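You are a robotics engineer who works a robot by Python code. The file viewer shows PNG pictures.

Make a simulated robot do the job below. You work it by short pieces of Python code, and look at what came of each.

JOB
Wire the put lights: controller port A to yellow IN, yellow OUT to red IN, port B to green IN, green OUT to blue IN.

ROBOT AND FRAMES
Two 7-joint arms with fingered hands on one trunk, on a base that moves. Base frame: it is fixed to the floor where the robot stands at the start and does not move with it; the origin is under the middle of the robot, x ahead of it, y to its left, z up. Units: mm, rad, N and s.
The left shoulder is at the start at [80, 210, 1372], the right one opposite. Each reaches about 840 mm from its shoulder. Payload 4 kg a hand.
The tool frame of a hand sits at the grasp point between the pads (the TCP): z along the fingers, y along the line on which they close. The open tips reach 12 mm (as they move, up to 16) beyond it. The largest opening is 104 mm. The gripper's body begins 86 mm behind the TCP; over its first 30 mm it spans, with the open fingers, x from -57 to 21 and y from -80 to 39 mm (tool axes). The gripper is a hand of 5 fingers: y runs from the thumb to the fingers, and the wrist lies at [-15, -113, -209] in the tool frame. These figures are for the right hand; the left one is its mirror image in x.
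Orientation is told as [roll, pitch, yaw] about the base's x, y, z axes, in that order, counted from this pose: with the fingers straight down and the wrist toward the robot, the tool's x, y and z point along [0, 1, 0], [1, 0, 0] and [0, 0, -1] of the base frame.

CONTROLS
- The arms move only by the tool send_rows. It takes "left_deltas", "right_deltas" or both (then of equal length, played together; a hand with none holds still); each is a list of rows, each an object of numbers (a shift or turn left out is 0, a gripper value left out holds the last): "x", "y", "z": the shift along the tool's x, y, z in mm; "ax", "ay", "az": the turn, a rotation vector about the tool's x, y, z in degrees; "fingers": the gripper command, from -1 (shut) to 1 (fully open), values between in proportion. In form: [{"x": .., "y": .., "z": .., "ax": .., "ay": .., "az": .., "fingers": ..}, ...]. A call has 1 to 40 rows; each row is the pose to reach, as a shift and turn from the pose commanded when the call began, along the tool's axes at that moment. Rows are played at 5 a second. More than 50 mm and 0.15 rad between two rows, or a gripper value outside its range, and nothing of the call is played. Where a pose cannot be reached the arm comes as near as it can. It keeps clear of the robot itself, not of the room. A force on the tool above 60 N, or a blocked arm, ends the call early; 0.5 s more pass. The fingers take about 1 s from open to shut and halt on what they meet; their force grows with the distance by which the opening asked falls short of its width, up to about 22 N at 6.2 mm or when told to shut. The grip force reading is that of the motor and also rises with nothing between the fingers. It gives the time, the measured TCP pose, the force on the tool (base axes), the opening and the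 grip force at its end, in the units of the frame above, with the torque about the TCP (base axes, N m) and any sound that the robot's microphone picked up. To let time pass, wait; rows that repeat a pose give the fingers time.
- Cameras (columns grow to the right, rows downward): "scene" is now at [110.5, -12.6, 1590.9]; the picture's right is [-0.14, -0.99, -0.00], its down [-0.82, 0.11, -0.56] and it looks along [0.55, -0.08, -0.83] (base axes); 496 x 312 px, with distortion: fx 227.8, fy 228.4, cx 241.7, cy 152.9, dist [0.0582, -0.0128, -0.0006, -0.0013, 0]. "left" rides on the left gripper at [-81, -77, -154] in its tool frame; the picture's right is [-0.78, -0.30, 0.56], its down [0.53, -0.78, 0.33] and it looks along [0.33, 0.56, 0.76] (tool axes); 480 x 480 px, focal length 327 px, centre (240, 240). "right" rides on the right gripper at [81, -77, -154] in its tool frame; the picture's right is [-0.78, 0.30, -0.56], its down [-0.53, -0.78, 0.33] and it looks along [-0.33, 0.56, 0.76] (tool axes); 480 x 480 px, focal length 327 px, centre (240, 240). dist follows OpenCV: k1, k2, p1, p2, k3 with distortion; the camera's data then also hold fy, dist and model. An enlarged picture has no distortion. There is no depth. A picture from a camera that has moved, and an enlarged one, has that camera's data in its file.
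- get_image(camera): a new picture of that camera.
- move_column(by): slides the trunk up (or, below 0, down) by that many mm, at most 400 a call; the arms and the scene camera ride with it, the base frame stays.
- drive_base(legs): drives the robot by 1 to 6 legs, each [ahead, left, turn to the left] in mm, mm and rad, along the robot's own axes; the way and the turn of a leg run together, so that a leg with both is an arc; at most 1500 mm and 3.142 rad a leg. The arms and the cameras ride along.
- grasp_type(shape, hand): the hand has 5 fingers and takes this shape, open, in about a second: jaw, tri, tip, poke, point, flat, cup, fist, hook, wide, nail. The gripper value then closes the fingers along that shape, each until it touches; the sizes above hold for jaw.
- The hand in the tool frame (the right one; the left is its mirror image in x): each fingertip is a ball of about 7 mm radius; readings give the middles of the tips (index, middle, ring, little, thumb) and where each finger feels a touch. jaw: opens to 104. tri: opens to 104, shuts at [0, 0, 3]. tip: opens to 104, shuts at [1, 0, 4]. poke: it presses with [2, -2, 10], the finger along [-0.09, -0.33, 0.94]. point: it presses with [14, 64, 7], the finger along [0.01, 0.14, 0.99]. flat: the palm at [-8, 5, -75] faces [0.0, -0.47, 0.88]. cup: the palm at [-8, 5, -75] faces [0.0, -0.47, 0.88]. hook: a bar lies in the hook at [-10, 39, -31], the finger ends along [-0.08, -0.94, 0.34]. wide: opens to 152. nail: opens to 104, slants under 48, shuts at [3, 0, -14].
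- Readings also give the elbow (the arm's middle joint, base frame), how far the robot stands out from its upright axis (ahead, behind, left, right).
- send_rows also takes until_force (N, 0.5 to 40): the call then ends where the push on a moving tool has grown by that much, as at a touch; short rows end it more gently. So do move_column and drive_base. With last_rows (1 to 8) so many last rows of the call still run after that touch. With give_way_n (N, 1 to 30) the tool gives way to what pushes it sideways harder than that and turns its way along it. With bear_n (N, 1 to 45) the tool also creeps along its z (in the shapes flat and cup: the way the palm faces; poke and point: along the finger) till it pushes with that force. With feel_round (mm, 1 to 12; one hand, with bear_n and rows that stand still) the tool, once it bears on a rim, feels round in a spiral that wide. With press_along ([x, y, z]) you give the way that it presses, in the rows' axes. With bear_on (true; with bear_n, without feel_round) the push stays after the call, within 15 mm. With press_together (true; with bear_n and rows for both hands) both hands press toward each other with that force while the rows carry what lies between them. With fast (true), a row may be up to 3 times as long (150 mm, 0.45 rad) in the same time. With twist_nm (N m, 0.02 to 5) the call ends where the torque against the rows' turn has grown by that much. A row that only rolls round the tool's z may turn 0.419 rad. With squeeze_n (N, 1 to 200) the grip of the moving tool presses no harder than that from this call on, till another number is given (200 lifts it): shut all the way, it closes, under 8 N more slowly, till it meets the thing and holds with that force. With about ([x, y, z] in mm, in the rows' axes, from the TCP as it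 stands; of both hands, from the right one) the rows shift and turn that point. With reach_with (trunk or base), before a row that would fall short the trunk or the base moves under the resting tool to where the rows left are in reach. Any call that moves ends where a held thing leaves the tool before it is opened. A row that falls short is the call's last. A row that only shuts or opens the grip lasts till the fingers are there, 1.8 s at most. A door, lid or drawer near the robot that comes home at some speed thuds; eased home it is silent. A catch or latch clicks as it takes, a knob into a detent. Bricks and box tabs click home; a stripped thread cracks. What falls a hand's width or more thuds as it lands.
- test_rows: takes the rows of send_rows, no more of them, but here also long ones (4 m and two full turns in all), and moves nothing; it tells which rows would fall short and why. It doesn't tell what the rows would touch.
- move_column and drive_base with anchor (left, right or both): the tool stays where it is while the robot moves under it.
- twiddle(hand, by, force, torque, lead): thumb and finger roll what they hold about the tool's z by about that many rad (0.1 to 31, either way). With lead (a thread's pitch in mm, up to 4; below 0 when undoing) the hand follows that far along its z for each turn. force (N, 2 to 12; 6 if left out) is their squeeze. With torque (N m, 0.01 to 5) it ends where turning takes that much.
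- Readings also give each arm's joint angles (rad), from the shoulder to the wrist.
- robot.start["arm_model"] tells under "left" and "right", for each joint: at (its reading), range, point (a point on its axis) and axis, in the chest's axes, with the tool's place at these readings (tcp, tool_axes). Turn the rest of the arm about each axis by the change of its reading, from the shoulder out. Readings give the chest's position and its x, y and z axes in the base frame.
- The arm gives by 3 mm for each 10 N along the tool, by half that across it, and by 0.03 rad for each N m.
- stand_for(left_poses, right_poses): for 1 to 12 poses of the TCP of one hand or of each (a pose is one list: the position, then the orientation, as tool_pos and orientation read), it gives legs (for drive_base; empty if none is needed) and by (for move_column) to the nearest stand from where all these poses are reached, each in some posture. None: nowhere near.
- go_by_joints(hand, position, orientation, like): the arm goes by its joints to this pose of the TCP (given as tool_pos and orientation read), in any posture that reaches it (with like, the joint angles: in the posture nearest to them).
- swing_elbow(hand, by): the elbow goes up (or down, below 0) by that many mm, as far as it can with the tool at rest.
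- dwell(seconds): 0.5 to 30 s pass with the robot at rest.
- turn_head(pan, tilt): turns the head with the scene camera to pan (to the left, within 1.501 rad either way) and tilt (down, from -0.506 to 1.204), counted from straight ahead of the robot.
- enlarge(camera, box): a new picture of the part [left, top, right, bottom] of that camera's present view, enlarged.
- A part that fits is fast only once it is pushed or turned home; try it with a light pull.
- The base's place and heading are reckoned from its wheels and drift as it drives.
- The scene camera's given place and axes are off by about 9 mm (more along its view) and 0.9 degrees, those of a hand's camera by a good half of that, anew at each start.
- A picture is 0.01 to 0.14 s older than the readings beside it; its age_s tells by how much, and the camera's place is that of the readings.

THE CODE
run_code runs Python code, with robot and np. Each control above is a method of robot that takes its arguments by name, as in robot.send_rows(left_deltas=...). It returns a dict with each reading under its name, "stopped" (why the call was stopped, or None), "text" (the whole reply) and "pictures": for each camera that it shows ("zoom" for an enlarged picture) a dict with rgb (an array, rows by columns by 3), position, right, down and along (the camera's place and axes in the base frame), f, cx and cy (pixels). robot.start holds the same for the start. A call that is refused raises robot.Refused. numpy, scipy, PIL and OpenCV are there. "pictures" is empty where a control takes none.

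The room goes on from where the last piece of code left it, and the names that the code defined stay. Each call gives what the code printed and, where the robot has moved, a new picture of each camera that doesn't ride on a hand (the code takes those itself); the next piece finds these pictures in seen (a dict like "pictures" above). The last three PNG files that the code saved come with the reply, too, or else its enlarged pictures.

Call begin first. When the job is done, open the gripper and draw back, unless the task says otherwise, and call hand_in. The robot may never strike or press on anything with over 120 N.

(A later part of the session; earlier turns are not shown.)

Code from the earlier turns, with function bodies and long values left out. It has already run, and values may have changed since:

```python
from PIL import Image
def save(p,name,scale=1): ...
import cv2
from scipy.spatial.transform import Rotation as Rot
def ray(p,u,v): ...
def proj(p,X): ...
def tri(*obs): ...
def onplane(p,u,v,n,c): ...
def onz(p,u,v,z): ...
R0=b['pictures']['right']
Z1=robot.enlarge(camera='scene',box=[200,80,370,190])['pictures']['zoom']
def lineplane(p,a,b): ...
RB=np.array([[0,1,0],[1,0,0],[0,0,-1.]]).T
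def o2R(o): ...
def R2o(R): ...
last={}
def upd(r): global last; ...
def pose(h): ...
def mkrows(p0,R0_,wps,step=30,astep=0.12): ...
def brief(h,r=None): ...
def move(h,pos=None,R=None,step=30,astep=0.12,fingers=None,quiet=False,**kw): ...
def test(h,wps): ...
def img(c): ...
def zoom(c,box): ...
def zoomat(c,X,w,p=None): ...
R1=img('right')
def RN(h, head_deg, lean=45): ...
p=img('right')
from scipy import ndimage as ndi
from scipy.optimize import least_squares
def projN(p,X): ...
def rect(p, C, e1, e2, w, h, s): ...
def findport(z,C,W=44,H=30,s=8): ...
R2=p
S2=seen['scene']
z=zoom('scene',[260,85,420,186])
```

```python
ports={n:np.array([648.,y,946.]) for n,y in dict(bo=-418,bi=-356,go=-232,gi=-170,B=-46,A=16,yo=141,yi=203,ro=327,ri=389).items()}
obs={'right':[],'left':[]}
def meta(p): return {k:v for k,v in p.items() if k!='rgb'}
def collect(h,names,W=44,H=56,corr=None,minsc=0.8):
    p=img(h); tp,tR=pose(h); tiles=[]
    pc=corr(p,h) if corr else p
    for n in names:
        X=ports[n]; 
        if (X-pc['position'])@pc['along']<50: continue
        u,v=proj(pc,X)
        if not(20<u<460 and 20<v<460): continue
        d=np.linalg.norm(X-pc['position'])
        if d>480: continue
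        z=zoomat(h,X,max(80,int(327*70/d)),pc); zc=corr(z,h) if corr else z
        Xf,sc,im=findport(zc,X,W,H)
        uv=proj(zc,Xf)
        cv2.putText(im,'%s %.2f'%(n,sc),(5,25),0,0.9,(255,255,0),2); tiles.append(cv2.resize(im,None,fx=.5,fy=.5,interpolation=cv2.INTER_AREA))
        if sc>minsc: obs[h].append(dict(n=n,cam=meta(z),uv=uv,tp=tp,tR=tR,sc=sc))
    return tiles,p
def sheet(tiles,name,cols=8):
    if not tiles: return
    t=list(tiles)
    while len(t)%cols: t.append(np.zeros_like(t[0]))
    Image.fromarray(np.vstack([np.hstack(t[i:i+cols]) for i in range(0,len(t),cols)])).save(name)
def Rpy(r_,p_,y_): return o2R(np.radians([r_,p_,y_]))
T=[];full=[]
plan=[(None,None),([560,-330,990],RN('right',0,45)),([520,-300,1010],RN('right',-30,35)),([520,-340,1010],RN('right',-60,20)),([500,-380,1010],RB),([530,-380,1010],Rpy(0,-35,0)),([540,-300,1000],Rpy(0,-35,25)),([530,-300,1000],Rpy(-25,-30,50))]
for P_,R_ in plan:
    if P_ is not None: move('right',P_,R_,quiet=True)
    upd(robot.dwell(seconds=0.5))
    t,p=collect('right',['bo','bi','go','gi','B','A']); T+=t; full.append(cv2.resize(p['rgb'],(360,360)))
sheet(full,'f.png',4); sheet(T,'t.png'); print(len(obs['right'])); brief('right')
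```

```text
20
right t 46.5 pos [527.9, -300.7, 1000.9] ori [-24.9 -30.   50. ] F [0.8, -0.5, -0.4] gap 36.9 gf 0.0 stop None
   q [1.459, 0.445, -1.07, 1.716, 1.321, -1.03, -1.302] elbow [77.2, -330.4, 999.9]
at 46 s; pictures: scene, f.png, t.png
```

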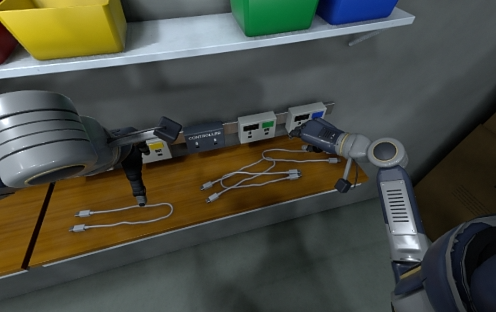

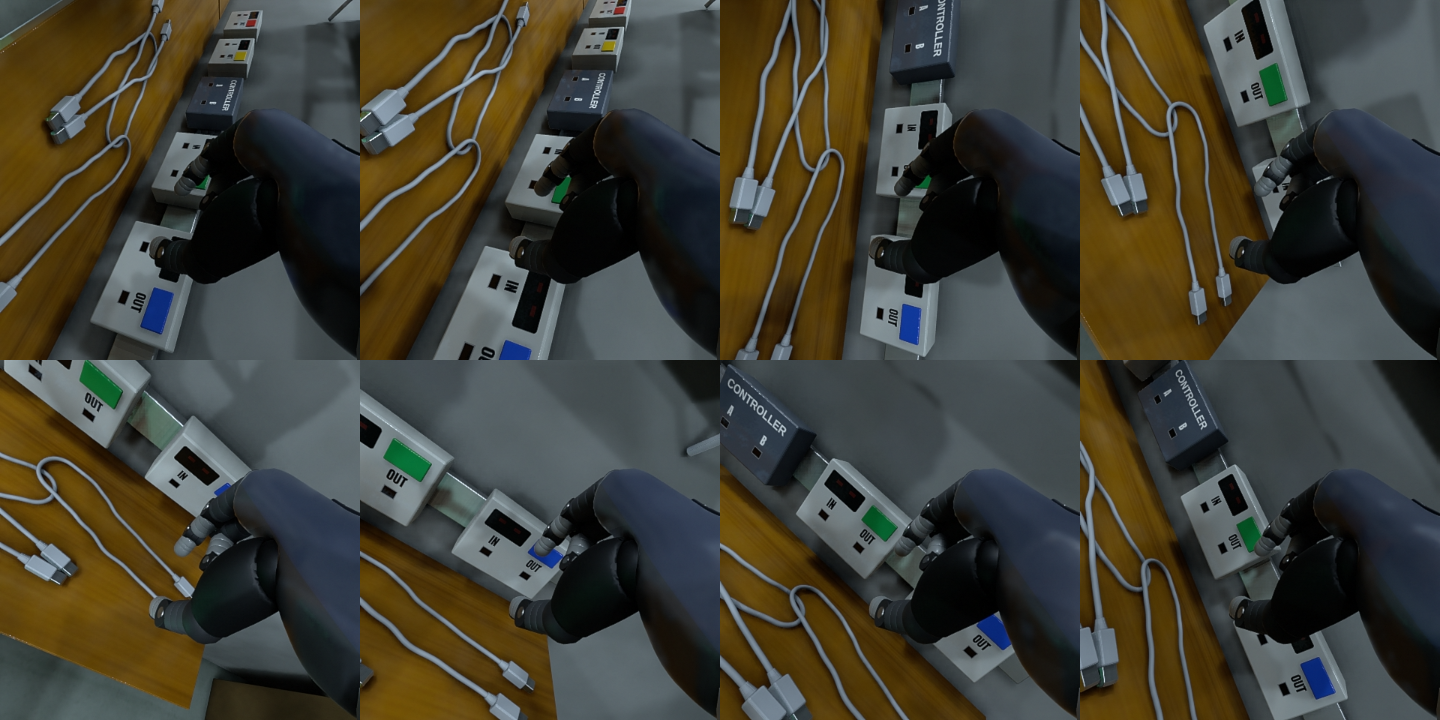

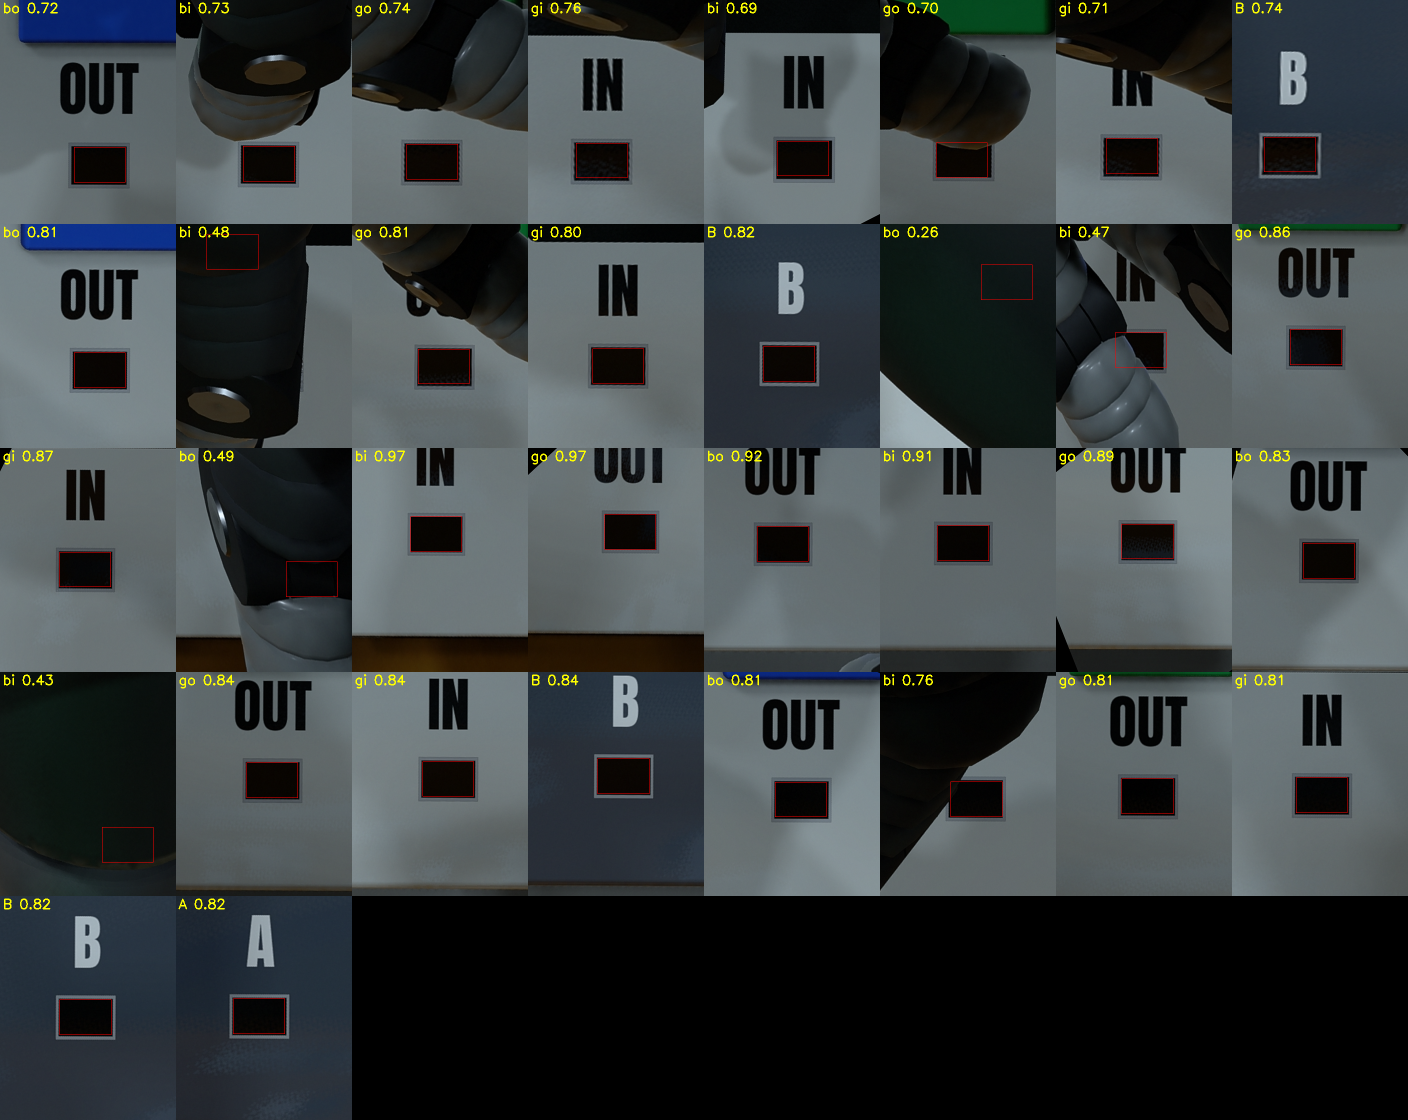

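```python
cal={'right':np.zeros(6),'left':np.zeros(6),'scene':np.zeros(6)}
def corr(p,h,c=None):
    c=cal[h] if c is None else c
    q=dict(p); Rc=np.array([p['right'],p['down'],p['along']],float).T
    U,_,Vt=np.linalg.svd(Rc); Rc=U@Vt
    q['position']=np.array(p['position'],float)+Rc@c[:3]
    Rn=Rc@Rot.from_rotvec(c[3:6]/1000).as_matrix()
    q['right'],q['down'],q['along']=Rn.T
    return q
def fit(hs,extra=()):
    O=[(h,o) for h in hs for o in obs[h]]
    names=sorted({o['n'] for h,o in O})
    def res(x):
        out=[]
        for h,o in O:
            c=x[6*hs.index(h):][:6]; X=x[6*len(hs)+3*names.index(o['n']):][:3]
            q=corr(o['cam'],h,c); d=(X-q['position'])@q['along']
            out+=list((proj(q,X)-o['uv'])/q['f']*d)
        for i in range(len(hs)):
            out+=list(x[6*i:6*i+3]/6*0.3)+list(x[6*i+3:6*i+6]/10*0.3)
        return np.array(out)
    x0=np.concatenate([cal[h] for h in hs]+[ports[n] for n in names])
    s=least_squares(res,x0,loss='soft_l1',f_scale=0.5)
    rr=s.fun[:2*len(O)]
    print('rms',np.sqrt((rr**2).mean()).round(2),'max',np.abs(rr).max().round(2))
    cov=np.linalg.inv(s.jac.T@s.jac)*max(0.3,np.sqrt((rr**2).mean()))**2; sd=np.sqrt(np.diag(cov))
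    for i,h in enumerate(hs): cal[h]=s.x[6*i:6*i+6]; print(h,cal[h],'sd',sd[6*i:6*i+6])
    for i,n in enumerate(names): ports[n]=s.x[6*len(hs)+3*i:][:3].copy(); print(n,ports[n],sd[6*len(hs)+3*i:][:3])
    return rr.reshape(-1,2)
obs['right'].append(dict(n='bi',cam=meta(R1),uv=np.array([214,66])/1.5-1/6))
obs['right'].append(dict(n='bo',cam=meta(R2),uv=np.array([247,595])/1.5-1/6))
obs['right'].append(dict(n='bi',cam=meta(R2),uv=np.array([290,493])/1.5-1/6))
obs['right'].append(dict(n='gi',cam=meta(R2),uv=np.array([371,291])/1.5-1/6))
print(fit(['right']).T)
```

```text
rms 0.49 max 1.45
right [ 3.7 10.9  9.3 -0.7 -3.5 -6.9] sd [1.8 2.  1.  5.7 5.2 2.7]
A [638.5 -12.9 944.7] [51859017.4 55049336.6 19674378.1]
B [647.1 -64.  941.6] [6.  4.9 2.6]
bi [ 644.3 -365.3  943.5] [1.1 0.5 0.9]
bo [ 647.8 -425.6  942.3] [1.3 0.7 1.1]
gi [ 646.3 -184.9  941.8] [1.7 0.9 1.1]
go [ 644.5 -245.6  943.3] [2.2 0.7 1.1]
[[-0.8 -0.9 -1.  -0.4  0.4  0.3 -0.3 -0.6 -0.2 -0.  -0.3  0.8  0.6  0.1  0.8 -0.4 -0.1 -0.7 -0.1  0.   0.6  1.1  0.4  1.4]
 [-0.1  0.3 -0.3 -0.1  0.4  0.4 -0.2 -0.6  0.1  0.8  0.3 -0.3 -0.2 -0.1 -0.1  0.1 -0.1 -0.2 -0.1 -0.   0.   0.2 -0.1  0.3]]
at 46 s; pictures: none, as the robot has not moved
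```

```python
def findport(z,C,W=44,H=30,s=8):
    im=rect(z,C,[0,-1,0],[0,0,-1],W,H,s)
    g=cv2.GaussianBlur(im.astype(np.float32).mean(2),(0,0),0.8)
    hw,hh=6.5,4.5
    T=np.ones((int(10.8*s)|1,int(14.8*s)|1),np.float32); cy,cx=(T.shape[0]-1)/2,(T.shape[1]-1)/2
    yy,xx=np.mgrid[:T.shape[0],:T.shape[1]]
    T=(1-np.clip(hw*s-np.abs(xx-cx)+.5,0,1)*np.clip(hh*s-np.abs(yy-cy)+.5,0,1)).astype(np.float32)
    m=cv2.matchTemplate(g,T,cv2.TM_CCOEFF_NORMED)
    j,i=np.unravel_index(m.argmax(),m.shape); sc=m.max()
    u=i+cx; v=j+cy
    def edge(prof,c,sgn,half):
        t=np.arange(half-1.2,half+1.2,0.02); val=ndi.map_coordinates(ndi.gaussian_filter1d(prof,1.2,order=1),[c+sgn*t*s],order=3,mode='nearest')*sgn
        return c+sgn*t[val.argmax()]*s
    pu=g[int(v-3*s):int(v+3*s)].mean(0); pv=g[:,int(u-5*s):int(u+5*s)].mean(1)
    u0,u1=edge(pu,u,-1,hw),edge(pu,u,1,hw); v0,v1=edge(pv,v,-1,hh),edge(pv,v,1,hh)
    u,v=(u0+u1)/2,(v0+v1)/2
    X=np.array(C,float)+np.array([0,-(u-(im.shape[1]-1)/2)/s,-(v-(im.shape[0]-1)/2)/s])
    im=im.copy(); cv2.rectangle(im,(int(round(u0)),int(round(v0))),(int(round(u1)),int(round(v1))),(255,0,0),1)
    cv2.putText(im,'%.1f x %.1f'%((u1-u0)/s,(v1-v0)/s),(5,im.shape[0]-8),0,0.9,(255,255,0),2)
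    return X,sc,im
ports['A']=np.array([646,-4,942.5])
for n,y in dict(yo=116,yi=176,ro=296,ri=356).items(): ports[n]=np.array([646.,y,942.5])
old=obs['right']; obs['right']=[]
T=[];full=[]
plan=[([540,-230,1000],Rpy(0,-40,10)),([580,-330,985],Rpy(0,-50,-10)),([520,-370,1010],Rpy(15,-20,-15)),([540,-400,1000],Rpy(0,0,0)),([560,-250,990],RN('right',-50,25)),([560,-200,1000],RN('right',-20,35)),([585,-170,985],RN('right',0,45)),([580,-290,985],RN('right',0,45)),([560,-400,990],RN('right',10,45)),([530,-330,1020],RN('right',-20,60))]
for P_,R_ in plan:
    move('right',P_,R_,quiet=True)
    upd(robot.dwell(seconds=0.5))
    t,p=collect('right',['bo','bi','go','gi','B','A'],W=36,H=28,corr=corr,minsc=0.85); T+=t; full.append(cv2.resize(p['rgb'],(300,300)))
sheet(full,'f.png',5); sheet(T,'t.png',10); print(len(obs['right'])); brief('right')
print(fit(['right']).T)
```

```text
34
right t 67.8 pos [528.2, -331.5, 1021.8] ori [-60.    0.3  69.9] F [-0.2, 0.7, 0.5] gap 36.9 gf 0.0 stop None
   q [1.653, 0.599, -1.388, 1.869, 1.15, -0.864, -1.775] elbow [47.5, -373.9, 1022.4]
rms 0.5 max 2.14
right [ 3.2 10.7  9.  -0.7 -2.1 -1. ] sd [0.9 1.  0.5 3.1 2.8 1.7]
A [644.6  -9.2 944.1] [1.8 2.4 1. ]
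B [647.1 -65.1 942.8] [1.  0.8 0.6]
bi [ 646.  -365.5  942.3] [0.6 0.3 0.5]
bo [ 646.  -425.7  942.4] [0.7 0.5 0.6]
gi [ 646.6 -185.6  942.7] [0.7 0.4 0.5]
go [ 646.1 -245.5  942.6] [0.9 0.3 0.5]
[[-0.4 -0.7 -0.3 -0.3  0.3  0.5  0.3  0.3  0.1 -0.2  0.3 -0.  -0.  -0.1 -0.1  0.  -0.5  0.2  0.4  0.5  0.1 -0.6 -0.3 -0.1  0.1  0.2 -0.3 -0.2  0.2  0.2  0.1
   0.1  0.1  0. ]
 [ 0.   0.3  0.3  0.6  0.1  0.4 -0.4 -0.2 -0.6 -0.7  0.1 -0.1  0.1  0.1 -1.8 -2.1 -0.5  0.2  0.6  0.7  1.6 -0.3 -0.5 -0.1 -0.1 -0.  -0.3 -0.5 -0.   0.4  0.1
   0.   0.4  0.3]]
at 68 s; pictures: scene, f.png, t.png
```

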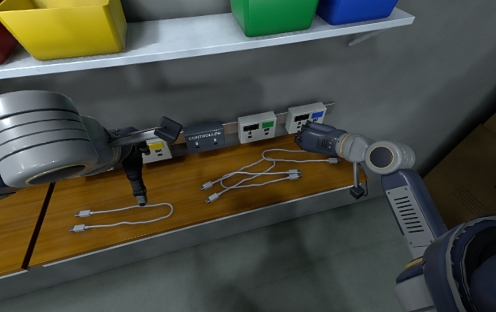

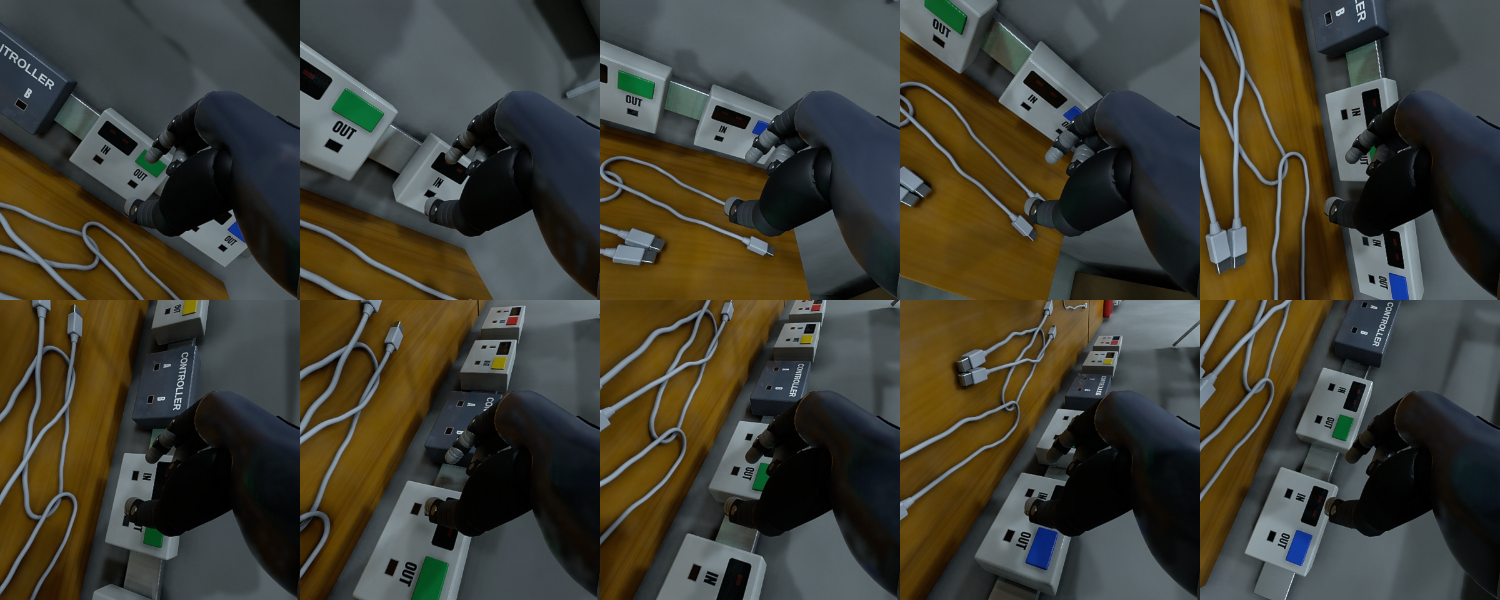

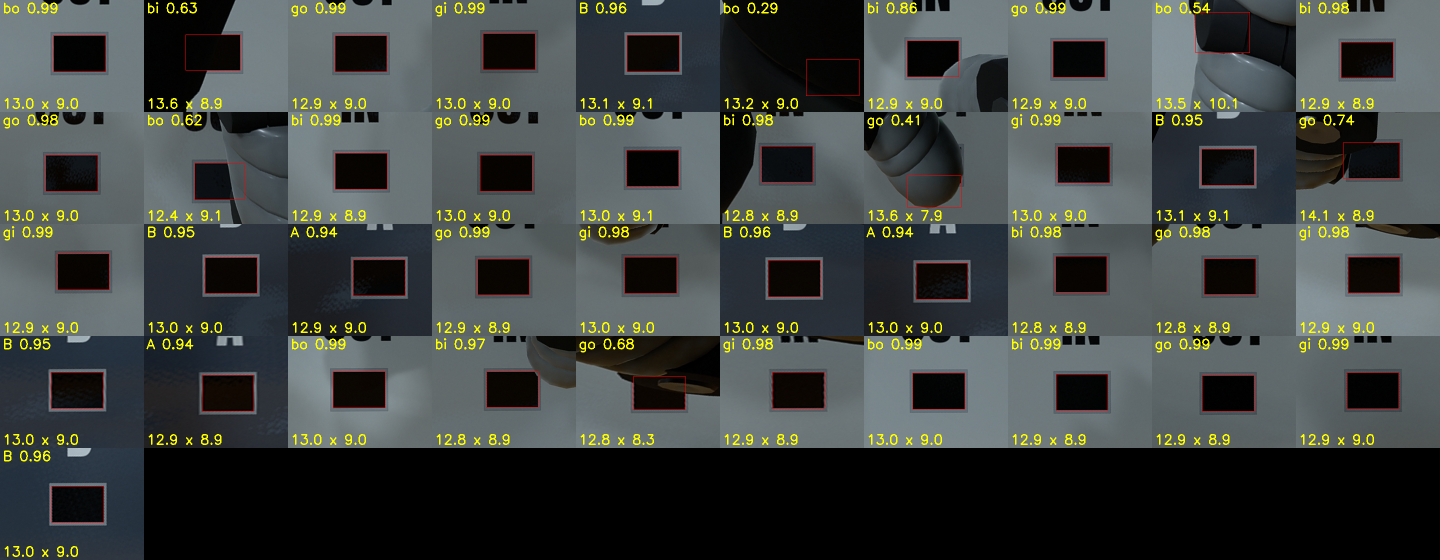

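```python
ports['A']=np.array([646.5,-5.4,942.8])
for n,y in dict(yo=114.5,yi=174.5,ro=294.5,ri=354.5).items(): ports[n]=np.array([646.5,y,943.])
move('right',[480,-420,1030],RN('right',-60,20),quiet=True)
upd(robot.grasp_type(shape='tip',hand='left'))
move('left',[470,300,1060],RB,fingers=-0.3)
M=np.diag([1,-1,1.]); 
def mirR(R): return M@R@np.diag([-1,1,1.])
def mirP(P): return [P[0],-11-P[1],P[2]]
T=[];full=[]
plan=[([520,-370,1010],Rpy(15,-20,-15)),([540,-400,1000],Rpy(0,0,0)),([570,-330,990],Rpy(0,-50,-10)),([540,-230,1000],Rpy(0,-40,10)),([530,-300,1000],Rpy(-25,-30,50)),([560,-250,990],RN('right',-50,25)),([560,-200,1000],RN('right',-20,35)),([580,-170,985],RN('right',0,45)),([580,-290,985],RN('right',0,45)),([560,-400,990],RN('right',10,45)),([530,-330,1020],RN('right',-20,60))]
for P_,R_ in plan:
    move('left',mirP(P_),mirR(R_),quiet=True)
    upd(robot.dwell(seconds=0.5))
    t,p=collect('left',['ri','ro','yi','yo','A','B'],W=44,H=44,corr=corr,minsc=0.75); T+=t; full.append(cv2.resize(p['rgb'],(300,300)))
sheet(full,'f.png',5); sheet(T,'t.png',9); print(len(obs['left'])); brief('left')
print(fit(['right','left']).T)
```

```text
left t 73.8 pos [471.1, 301.0, 1059.6] ori [ 0.1  0.1 -0.1] F [-0.3, -0.5, 0.7] gap 37.0 gf 0.1 stop None
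   q [1.337, 1.304, -1.4, 1.981, 1.028, -1.292, 0.602] elbow [127.9, 494.7, 1190.7]
34
left t 98.3 pos [532.3, 320.3, 1020.8] ori [ 60.1   0.  -69.6] F [-0.2, 1.3, -0.3] gap 37.0 gf 0.1 stop None
   q [1.361, 1.681, -2.199, 1.887, 2.08, 0.265, -1.765] elbow [126.0, 503.9, 1312.2]
rms 0.58 max 2.63
right [ 3.1 10.8  9.2 -0.1 -2.1 -1.8] sd [1.  1.  0.6 3.3 3.  1.9]
left [ -3.7  -0.8  10.3 -14.8  10.9   8.5] sd [1.4 1.4 0.7 4.3 4.5 2.6]
A [646.6  -5.7 942.6] [0.7 0.7 0.5]
B [646.7 -65.2 942.6] [0.6 0.6 0.5]
bi [ 646.1 -365.4  942.2] [0.7 0.4 0.5]
bo [ 646.3 -425.6  942.3] [0.8 0.5 0.6]
gi [ 646.6 -185.6  942.5] [0.8 0.5 0.5]
go [ 646.1 -245.4  942.5] [1.  0.4 0.6]
ri [645.3 353.7 944.3] [0.7 0.4 0.7]
ro [645.5 293.8 944. ] [0.7 0.4 0.7]
yi [646.  173.7 943. ] [1.  0.6 0.7]
yo [645.7 113.9 943. ] [1.4 1.  0.8]
[[-0.5 -0.7 -0.4 -0.3  0.3  0.5  0.4  0.3  0.2 -0.   0.3 -0.   0.  -0.2 -0.2 -0.1 -0.3  0.2  0.3  0.3  0.1 -0.6 -0.3 -0.1  0.  -0.1 -0.2 -0.2  0.3  0.2  0.1
   0.2  0.2  0.1  0.7  0.8 -0.1  0.2 -0.1  0.4 -0.6 -1.2  0.2  0.5  0.3 -0.9 -0.4 -0.3 -0.2  0.1  0.  -0.2 -0.5  0.   0.   0.1 -0.  -0.  -0.1  0.1 -0.2 -0.4
  -0.6 -0.7  0.5  0.6  1.   0.8]
 [ 0.2  0.5  0.5  0.8  0.2  0.3 -0.3 -0.2 -0.7 -0.7  0.1 -0.1  0.1  0.3 -1.8 -2.1 -1.8  0.1  0.6  0.6  0.9 -0.3 -0.5 -0.1 -0.2  0.  -0.2 -0.5  0.1  0.3  0.
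  -0.   0.3  0.1 -0.9 -0.8  0.2  0.2  0.4  0.5 -2.6 -2.2  0.3  0.3  0.3  0.9  0.5  0.6 -0.2 -0.5 -0.5 -0.2 -0.1 -0.5 -0.4  0.1  0.3 -0.5 -0.2 -0.1 -0.2  0.1
   0.1 -0.1  0.9  0.8  0.2 -0. ]]
at 98 s; pictures: scene, f.png, t.png
```

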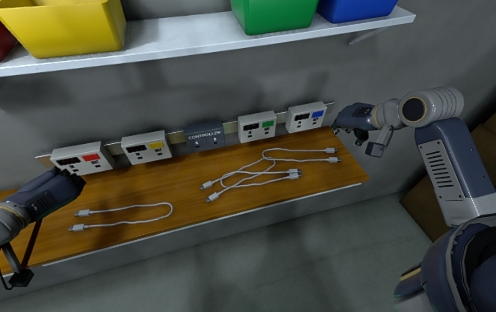

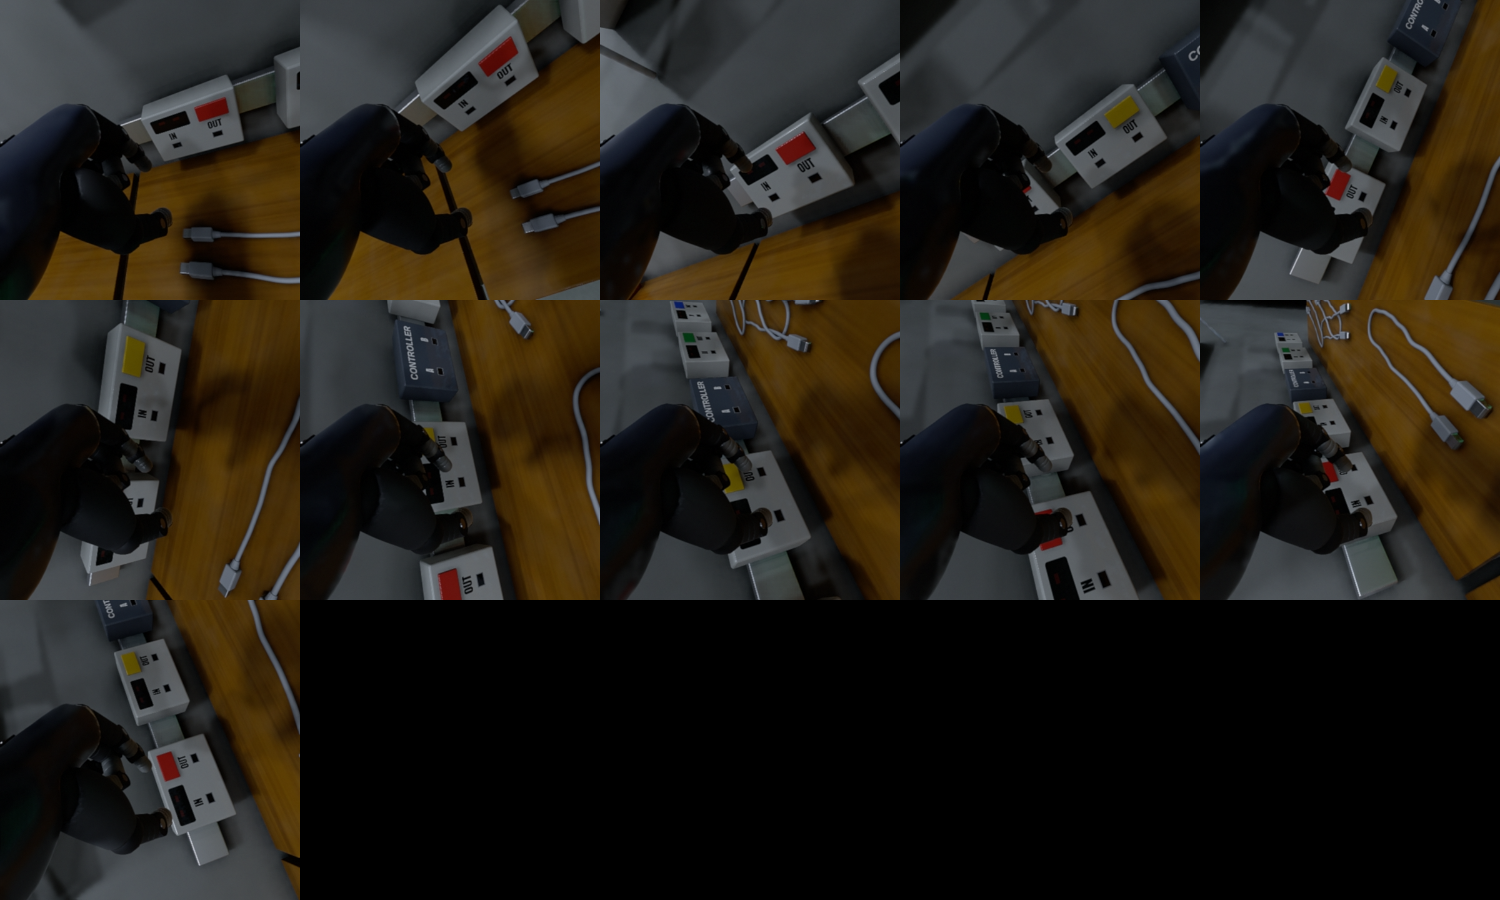

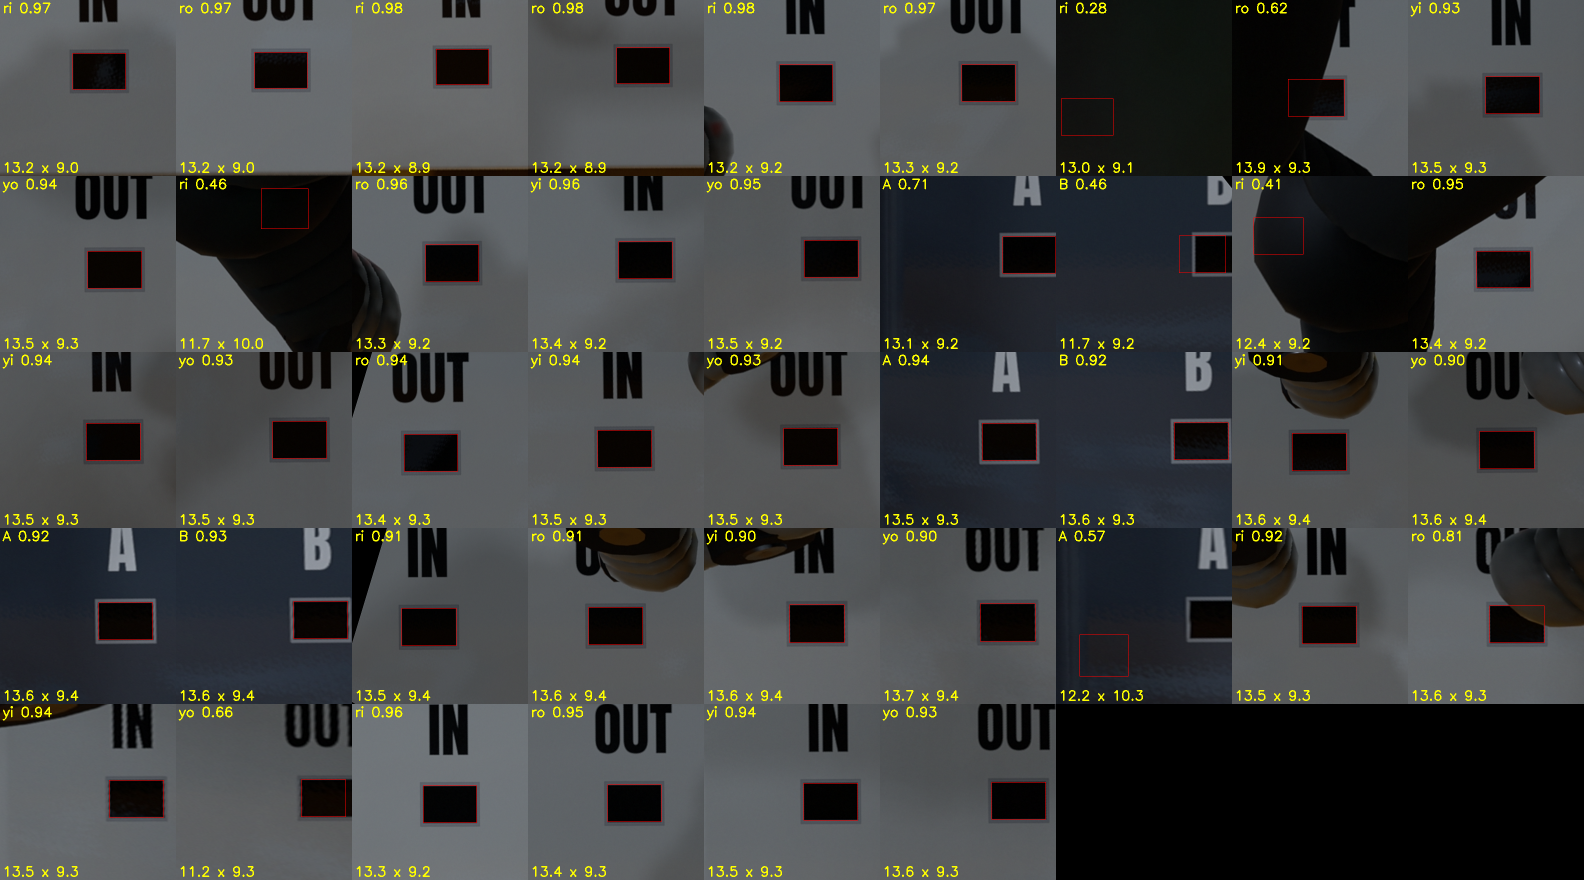

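```python
def cimg(h): return corr(img(h),h)
def czoom(h,X,w,p=None):
    p=p or cimg(h)
    return corr(zoomat(h,X,w,p),h)
def top(p,C,w,h,s,grid=10):
    im=rect(p,C,[0,-1,0],[-1,0,0],w,h,s).copy()
    im=np.clip((im/255.)**0.7*255*1.15,0,255).astype(np.uint8)
    H,W=im.shape[:2]
    if grid:
        for y in np.arange(np.ceil((C[1]-w/2)/grid)*grid,C[1]+w/2,grid):
            u=int(round((W-1)/2-(y-C[1])*s)); cv2.line(im,(u,0),(u,8),(255,255,0),1); cv2.putText(im,'%d'%y,(u-14,20),0,0.38,(255,255,0),1)
        for x in np.arange(np.ceil((C[0]-h/2)/grid)*grid,C[0]+h/2,grid):
            v=int(round((H-1)/2-(x-C[0])*s)); cv2.line(im,(0,v),(8,v),(255,255,0),1); cv2.putText(im,'%d'%x,(10,v+4),0,0.38,(255,255,0),1)
    return im
move('left',[500,380,1030],RN('left',60,20),quiet=True)
move('right',[540,-400,990],Rpy(0,10,0),quiet=True); upd(robot.dwell(seconds=0.5))
pa=cimg('right'); za=czoom('right',[500,-285,885],130,pa)
move('right',[560,-300,990],Rpy(10,10,50),quiet=True); upd(robot.dwell(seconds=0.5))
pb=cimg('right'); zb=czoom('right',[500,-285,885],130,pb)
Image.fromarray(np.hstack([pa['rgb'],pb['rgb']])).resize((1440,720)).save('f.png')
Image.fromarray(np.hstack([za['rgb'],zb['rgb']])).resize((1440,720),Image.LANCZOS).save('z.png')
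print(za['rgb'].shape); brief('right')
```

```text
(480, 480, 3)
right t 105.8 pos [559.8, -299.6, 988.4] ori [10.  10.3 50.1] F [1.2, 0.7, 0.6] gap 36.9 gf 0.0 stop None
   q [0.777, 1.122, -0.946, 1.016, 1.297, -1.578, -0.742] elbow [258.1, -407.4, 1133.8]
at 106 s; pictures: scene, f.png, z.png
```

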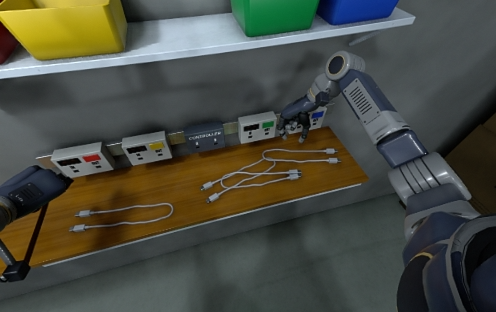

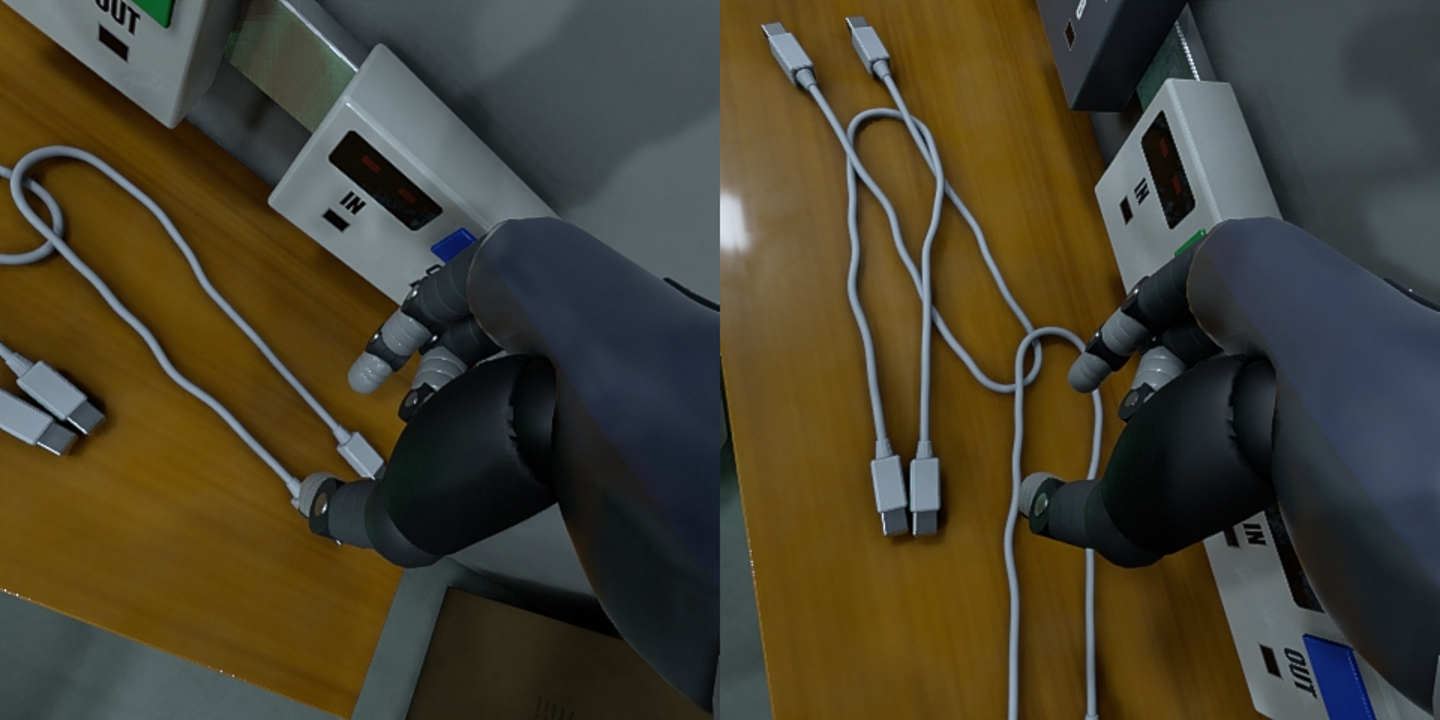

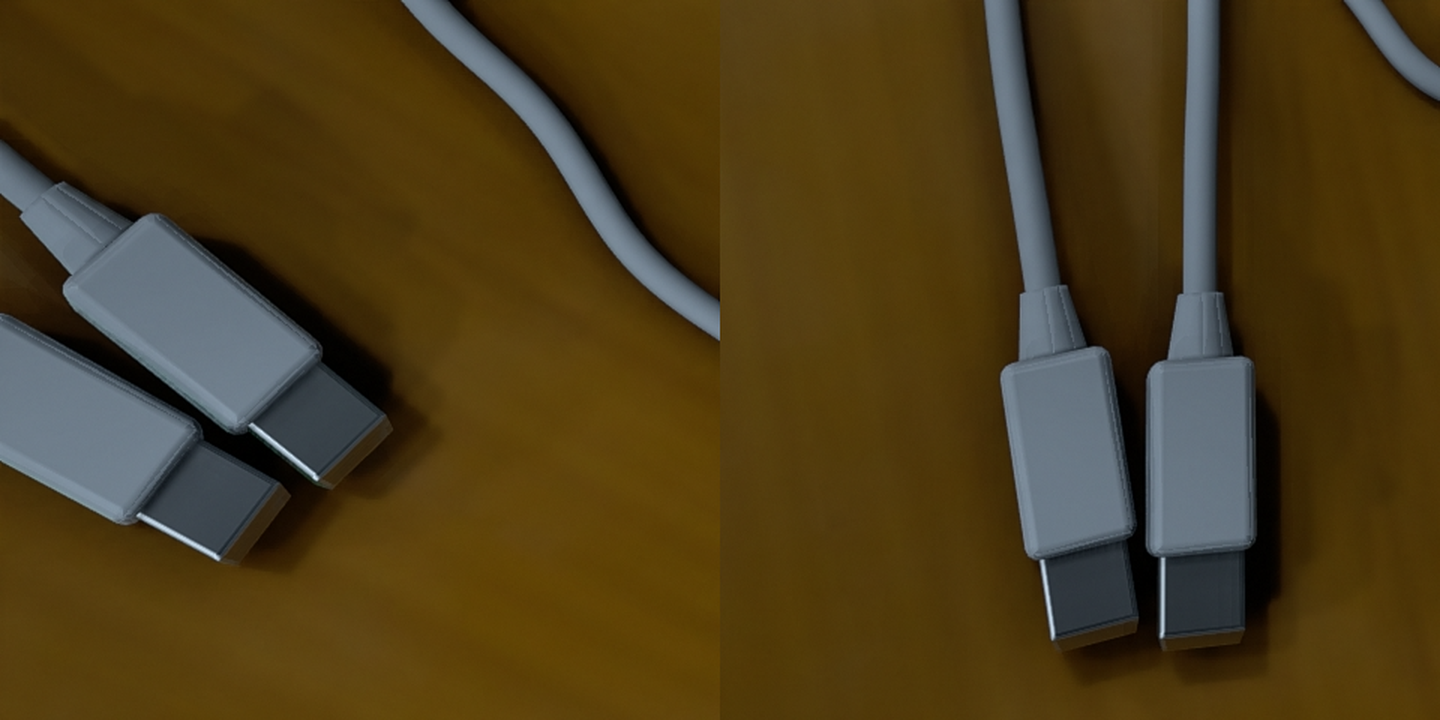

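```python
def q(u,v,s=1.5): return ((u+.5)/s-.5,(v+.5)/s-.5)
for nm,A_,B_ in [('tongue base L',(250,423),(1161,558)),('tongue base R',(320,364),(1244,552)),('tongue end L',(315,477),(1162,636)),('tongue end R',(386,415),(1244,629)),('t2 base L',(138,513),(1041,560)),('t2 end L',(221,560),(1054,641)),('t2 end R',(281,483),(1136,617)),('rear top R',(153,219),(1249,363)),('rear top L',(73,290),(1155,368))]:
    print(nm,tri((za,*q(*A_)),(zb,*q(B_[0]-720,B_[1]))))
z1=zoom('right',[70,55,180,165]); z2=zoom('right',[110,170,240,300]); 
Image.fromarray(np.hstack([z1['rgb'],z2['rgb']])).resize((1440,720),Image.LANCZOS).save('z.png')
Image.fromarray(top(pb,[550,-200,875],440,240,3,20)).save('t.png')
```

```text
tongue base L (array([ 506.7, -314.3,  885.7]), array([1.5, 1.5]))
tongue base R (array([ 517.4, -316.7,  881.9]), array([1.2, 1.2]))
tongue end L (array([ 504.7, -324.1,  886.6]), array([1.3, 1.3]))
tongue end R (array([ 515.3, -326.7,  884.2]), array([1.4, 1.4]))
t2 base L (array([ 492.1, -310.1,  883.8]), array([1.5, 1.5]))
t2 end L (array([ 491.6, -320.7,  882.8]), array([1.3, 1.3]))
t2 end R (array([ 502.3, -321.1,  881.5]), array([1.6, 1.6]))
rear top R (array([ 523.5, -291.2,  882.2]), array([1.1, 1.1]))
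rear top L (array([ 511.6, -288.5,  878.5]), array([1.6, 1.6]))
at 106 s; pictures: z.png, t.png
```

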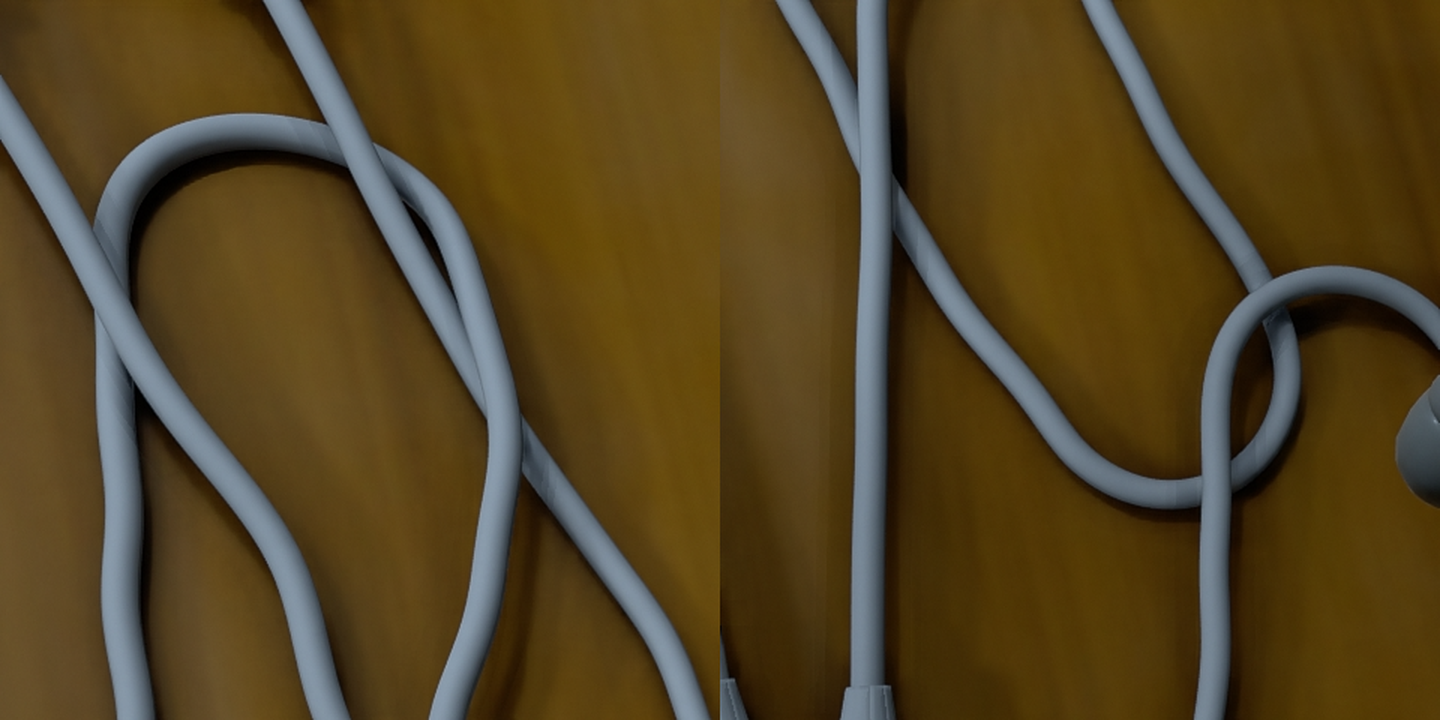

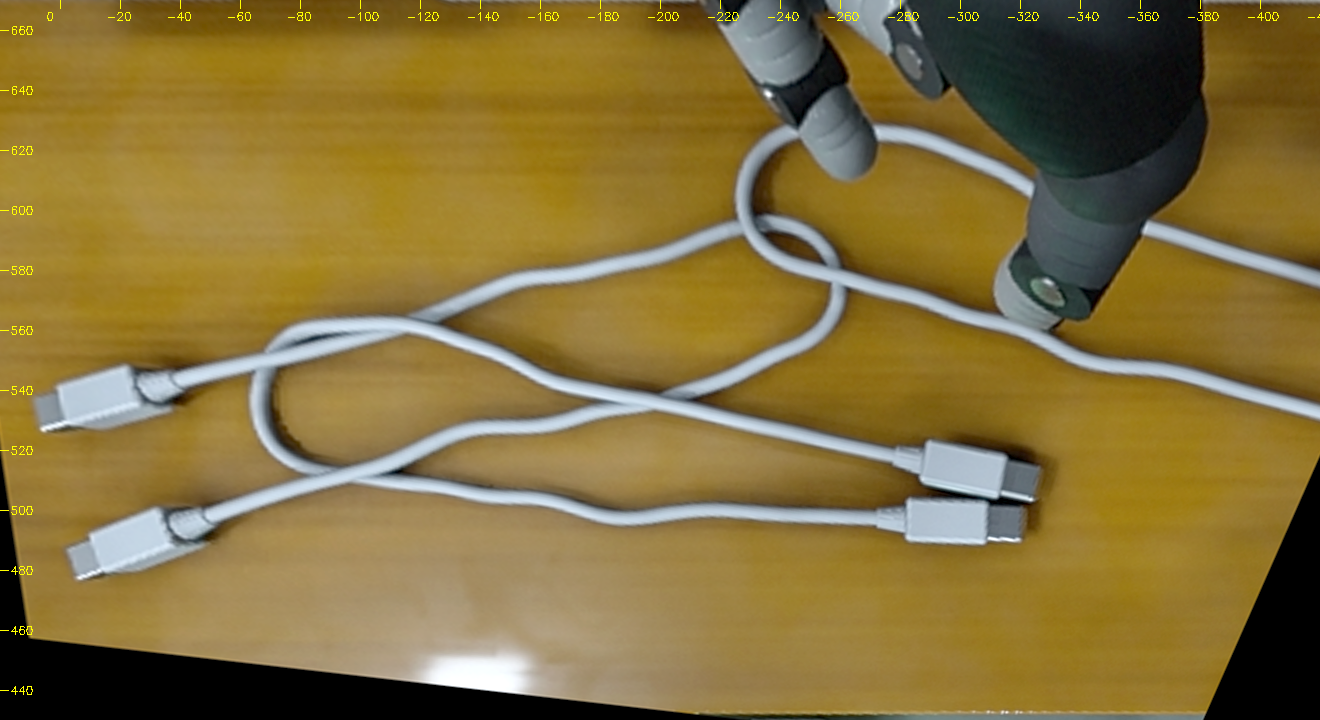

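```python
move('right',[560,-130,990],RN('right',-20,20),quiet=True)
move('left',[540,200,1000],Rpy(0,0,-15),quiet=True)
move('left',[550,70,985],Rpy(0,0,0),quiet=True); upd(robot.dwell(seconds=0.5))
brief('left');brief('right')
pa=cimg('left'); za=czoom('left',[530,-15,880],100,pa)
pb=cimg('right'); zb=czoom('right',[530,-15,880],100,pb)
def pair(ps,name,s=1.5,g=0.75):
    im=np.hstack([(p['rgb'] if isinstance(p,dict) else p) for p in ps]); im=np.clip((im/255.)**g*255*1.1,0,255).astype(np.uint8)
    Image.fromarray(im).resize((int(im.shape[1]*s),int(im.shape[0]*s)),Image.LANCZOS).save(name)
pair([pa,pb],'f.png'); pair([za,zb],'z.png')
```

```text
left t 109.4 pos [521.2, 340.9, 1024.8] ori [ 47.1  -3.2 -56.8] F [-0.2, -0.7, 0.5] gap 37.0 gf 0.2 stop None
   q [1.339, 1.799, -2.171, 1.915, 2.78, 0.232, -2.054] elbow [132.6, 497.4, 1352.5]
right t 109.4 pos [560.4, -130.6, 993.5] ori [-20.1   0.1  70. ] F [-0.1, -0.5, -0.4] gap 36.9 gf 0.0 stop None
   q [0.731, 0.887, -1.112, 1.59, 1.005, -1.229, -0.785] elbow [236.3, -374.4, 1078.0]
at 109 s; pictures: scene, f.png, z.png
```

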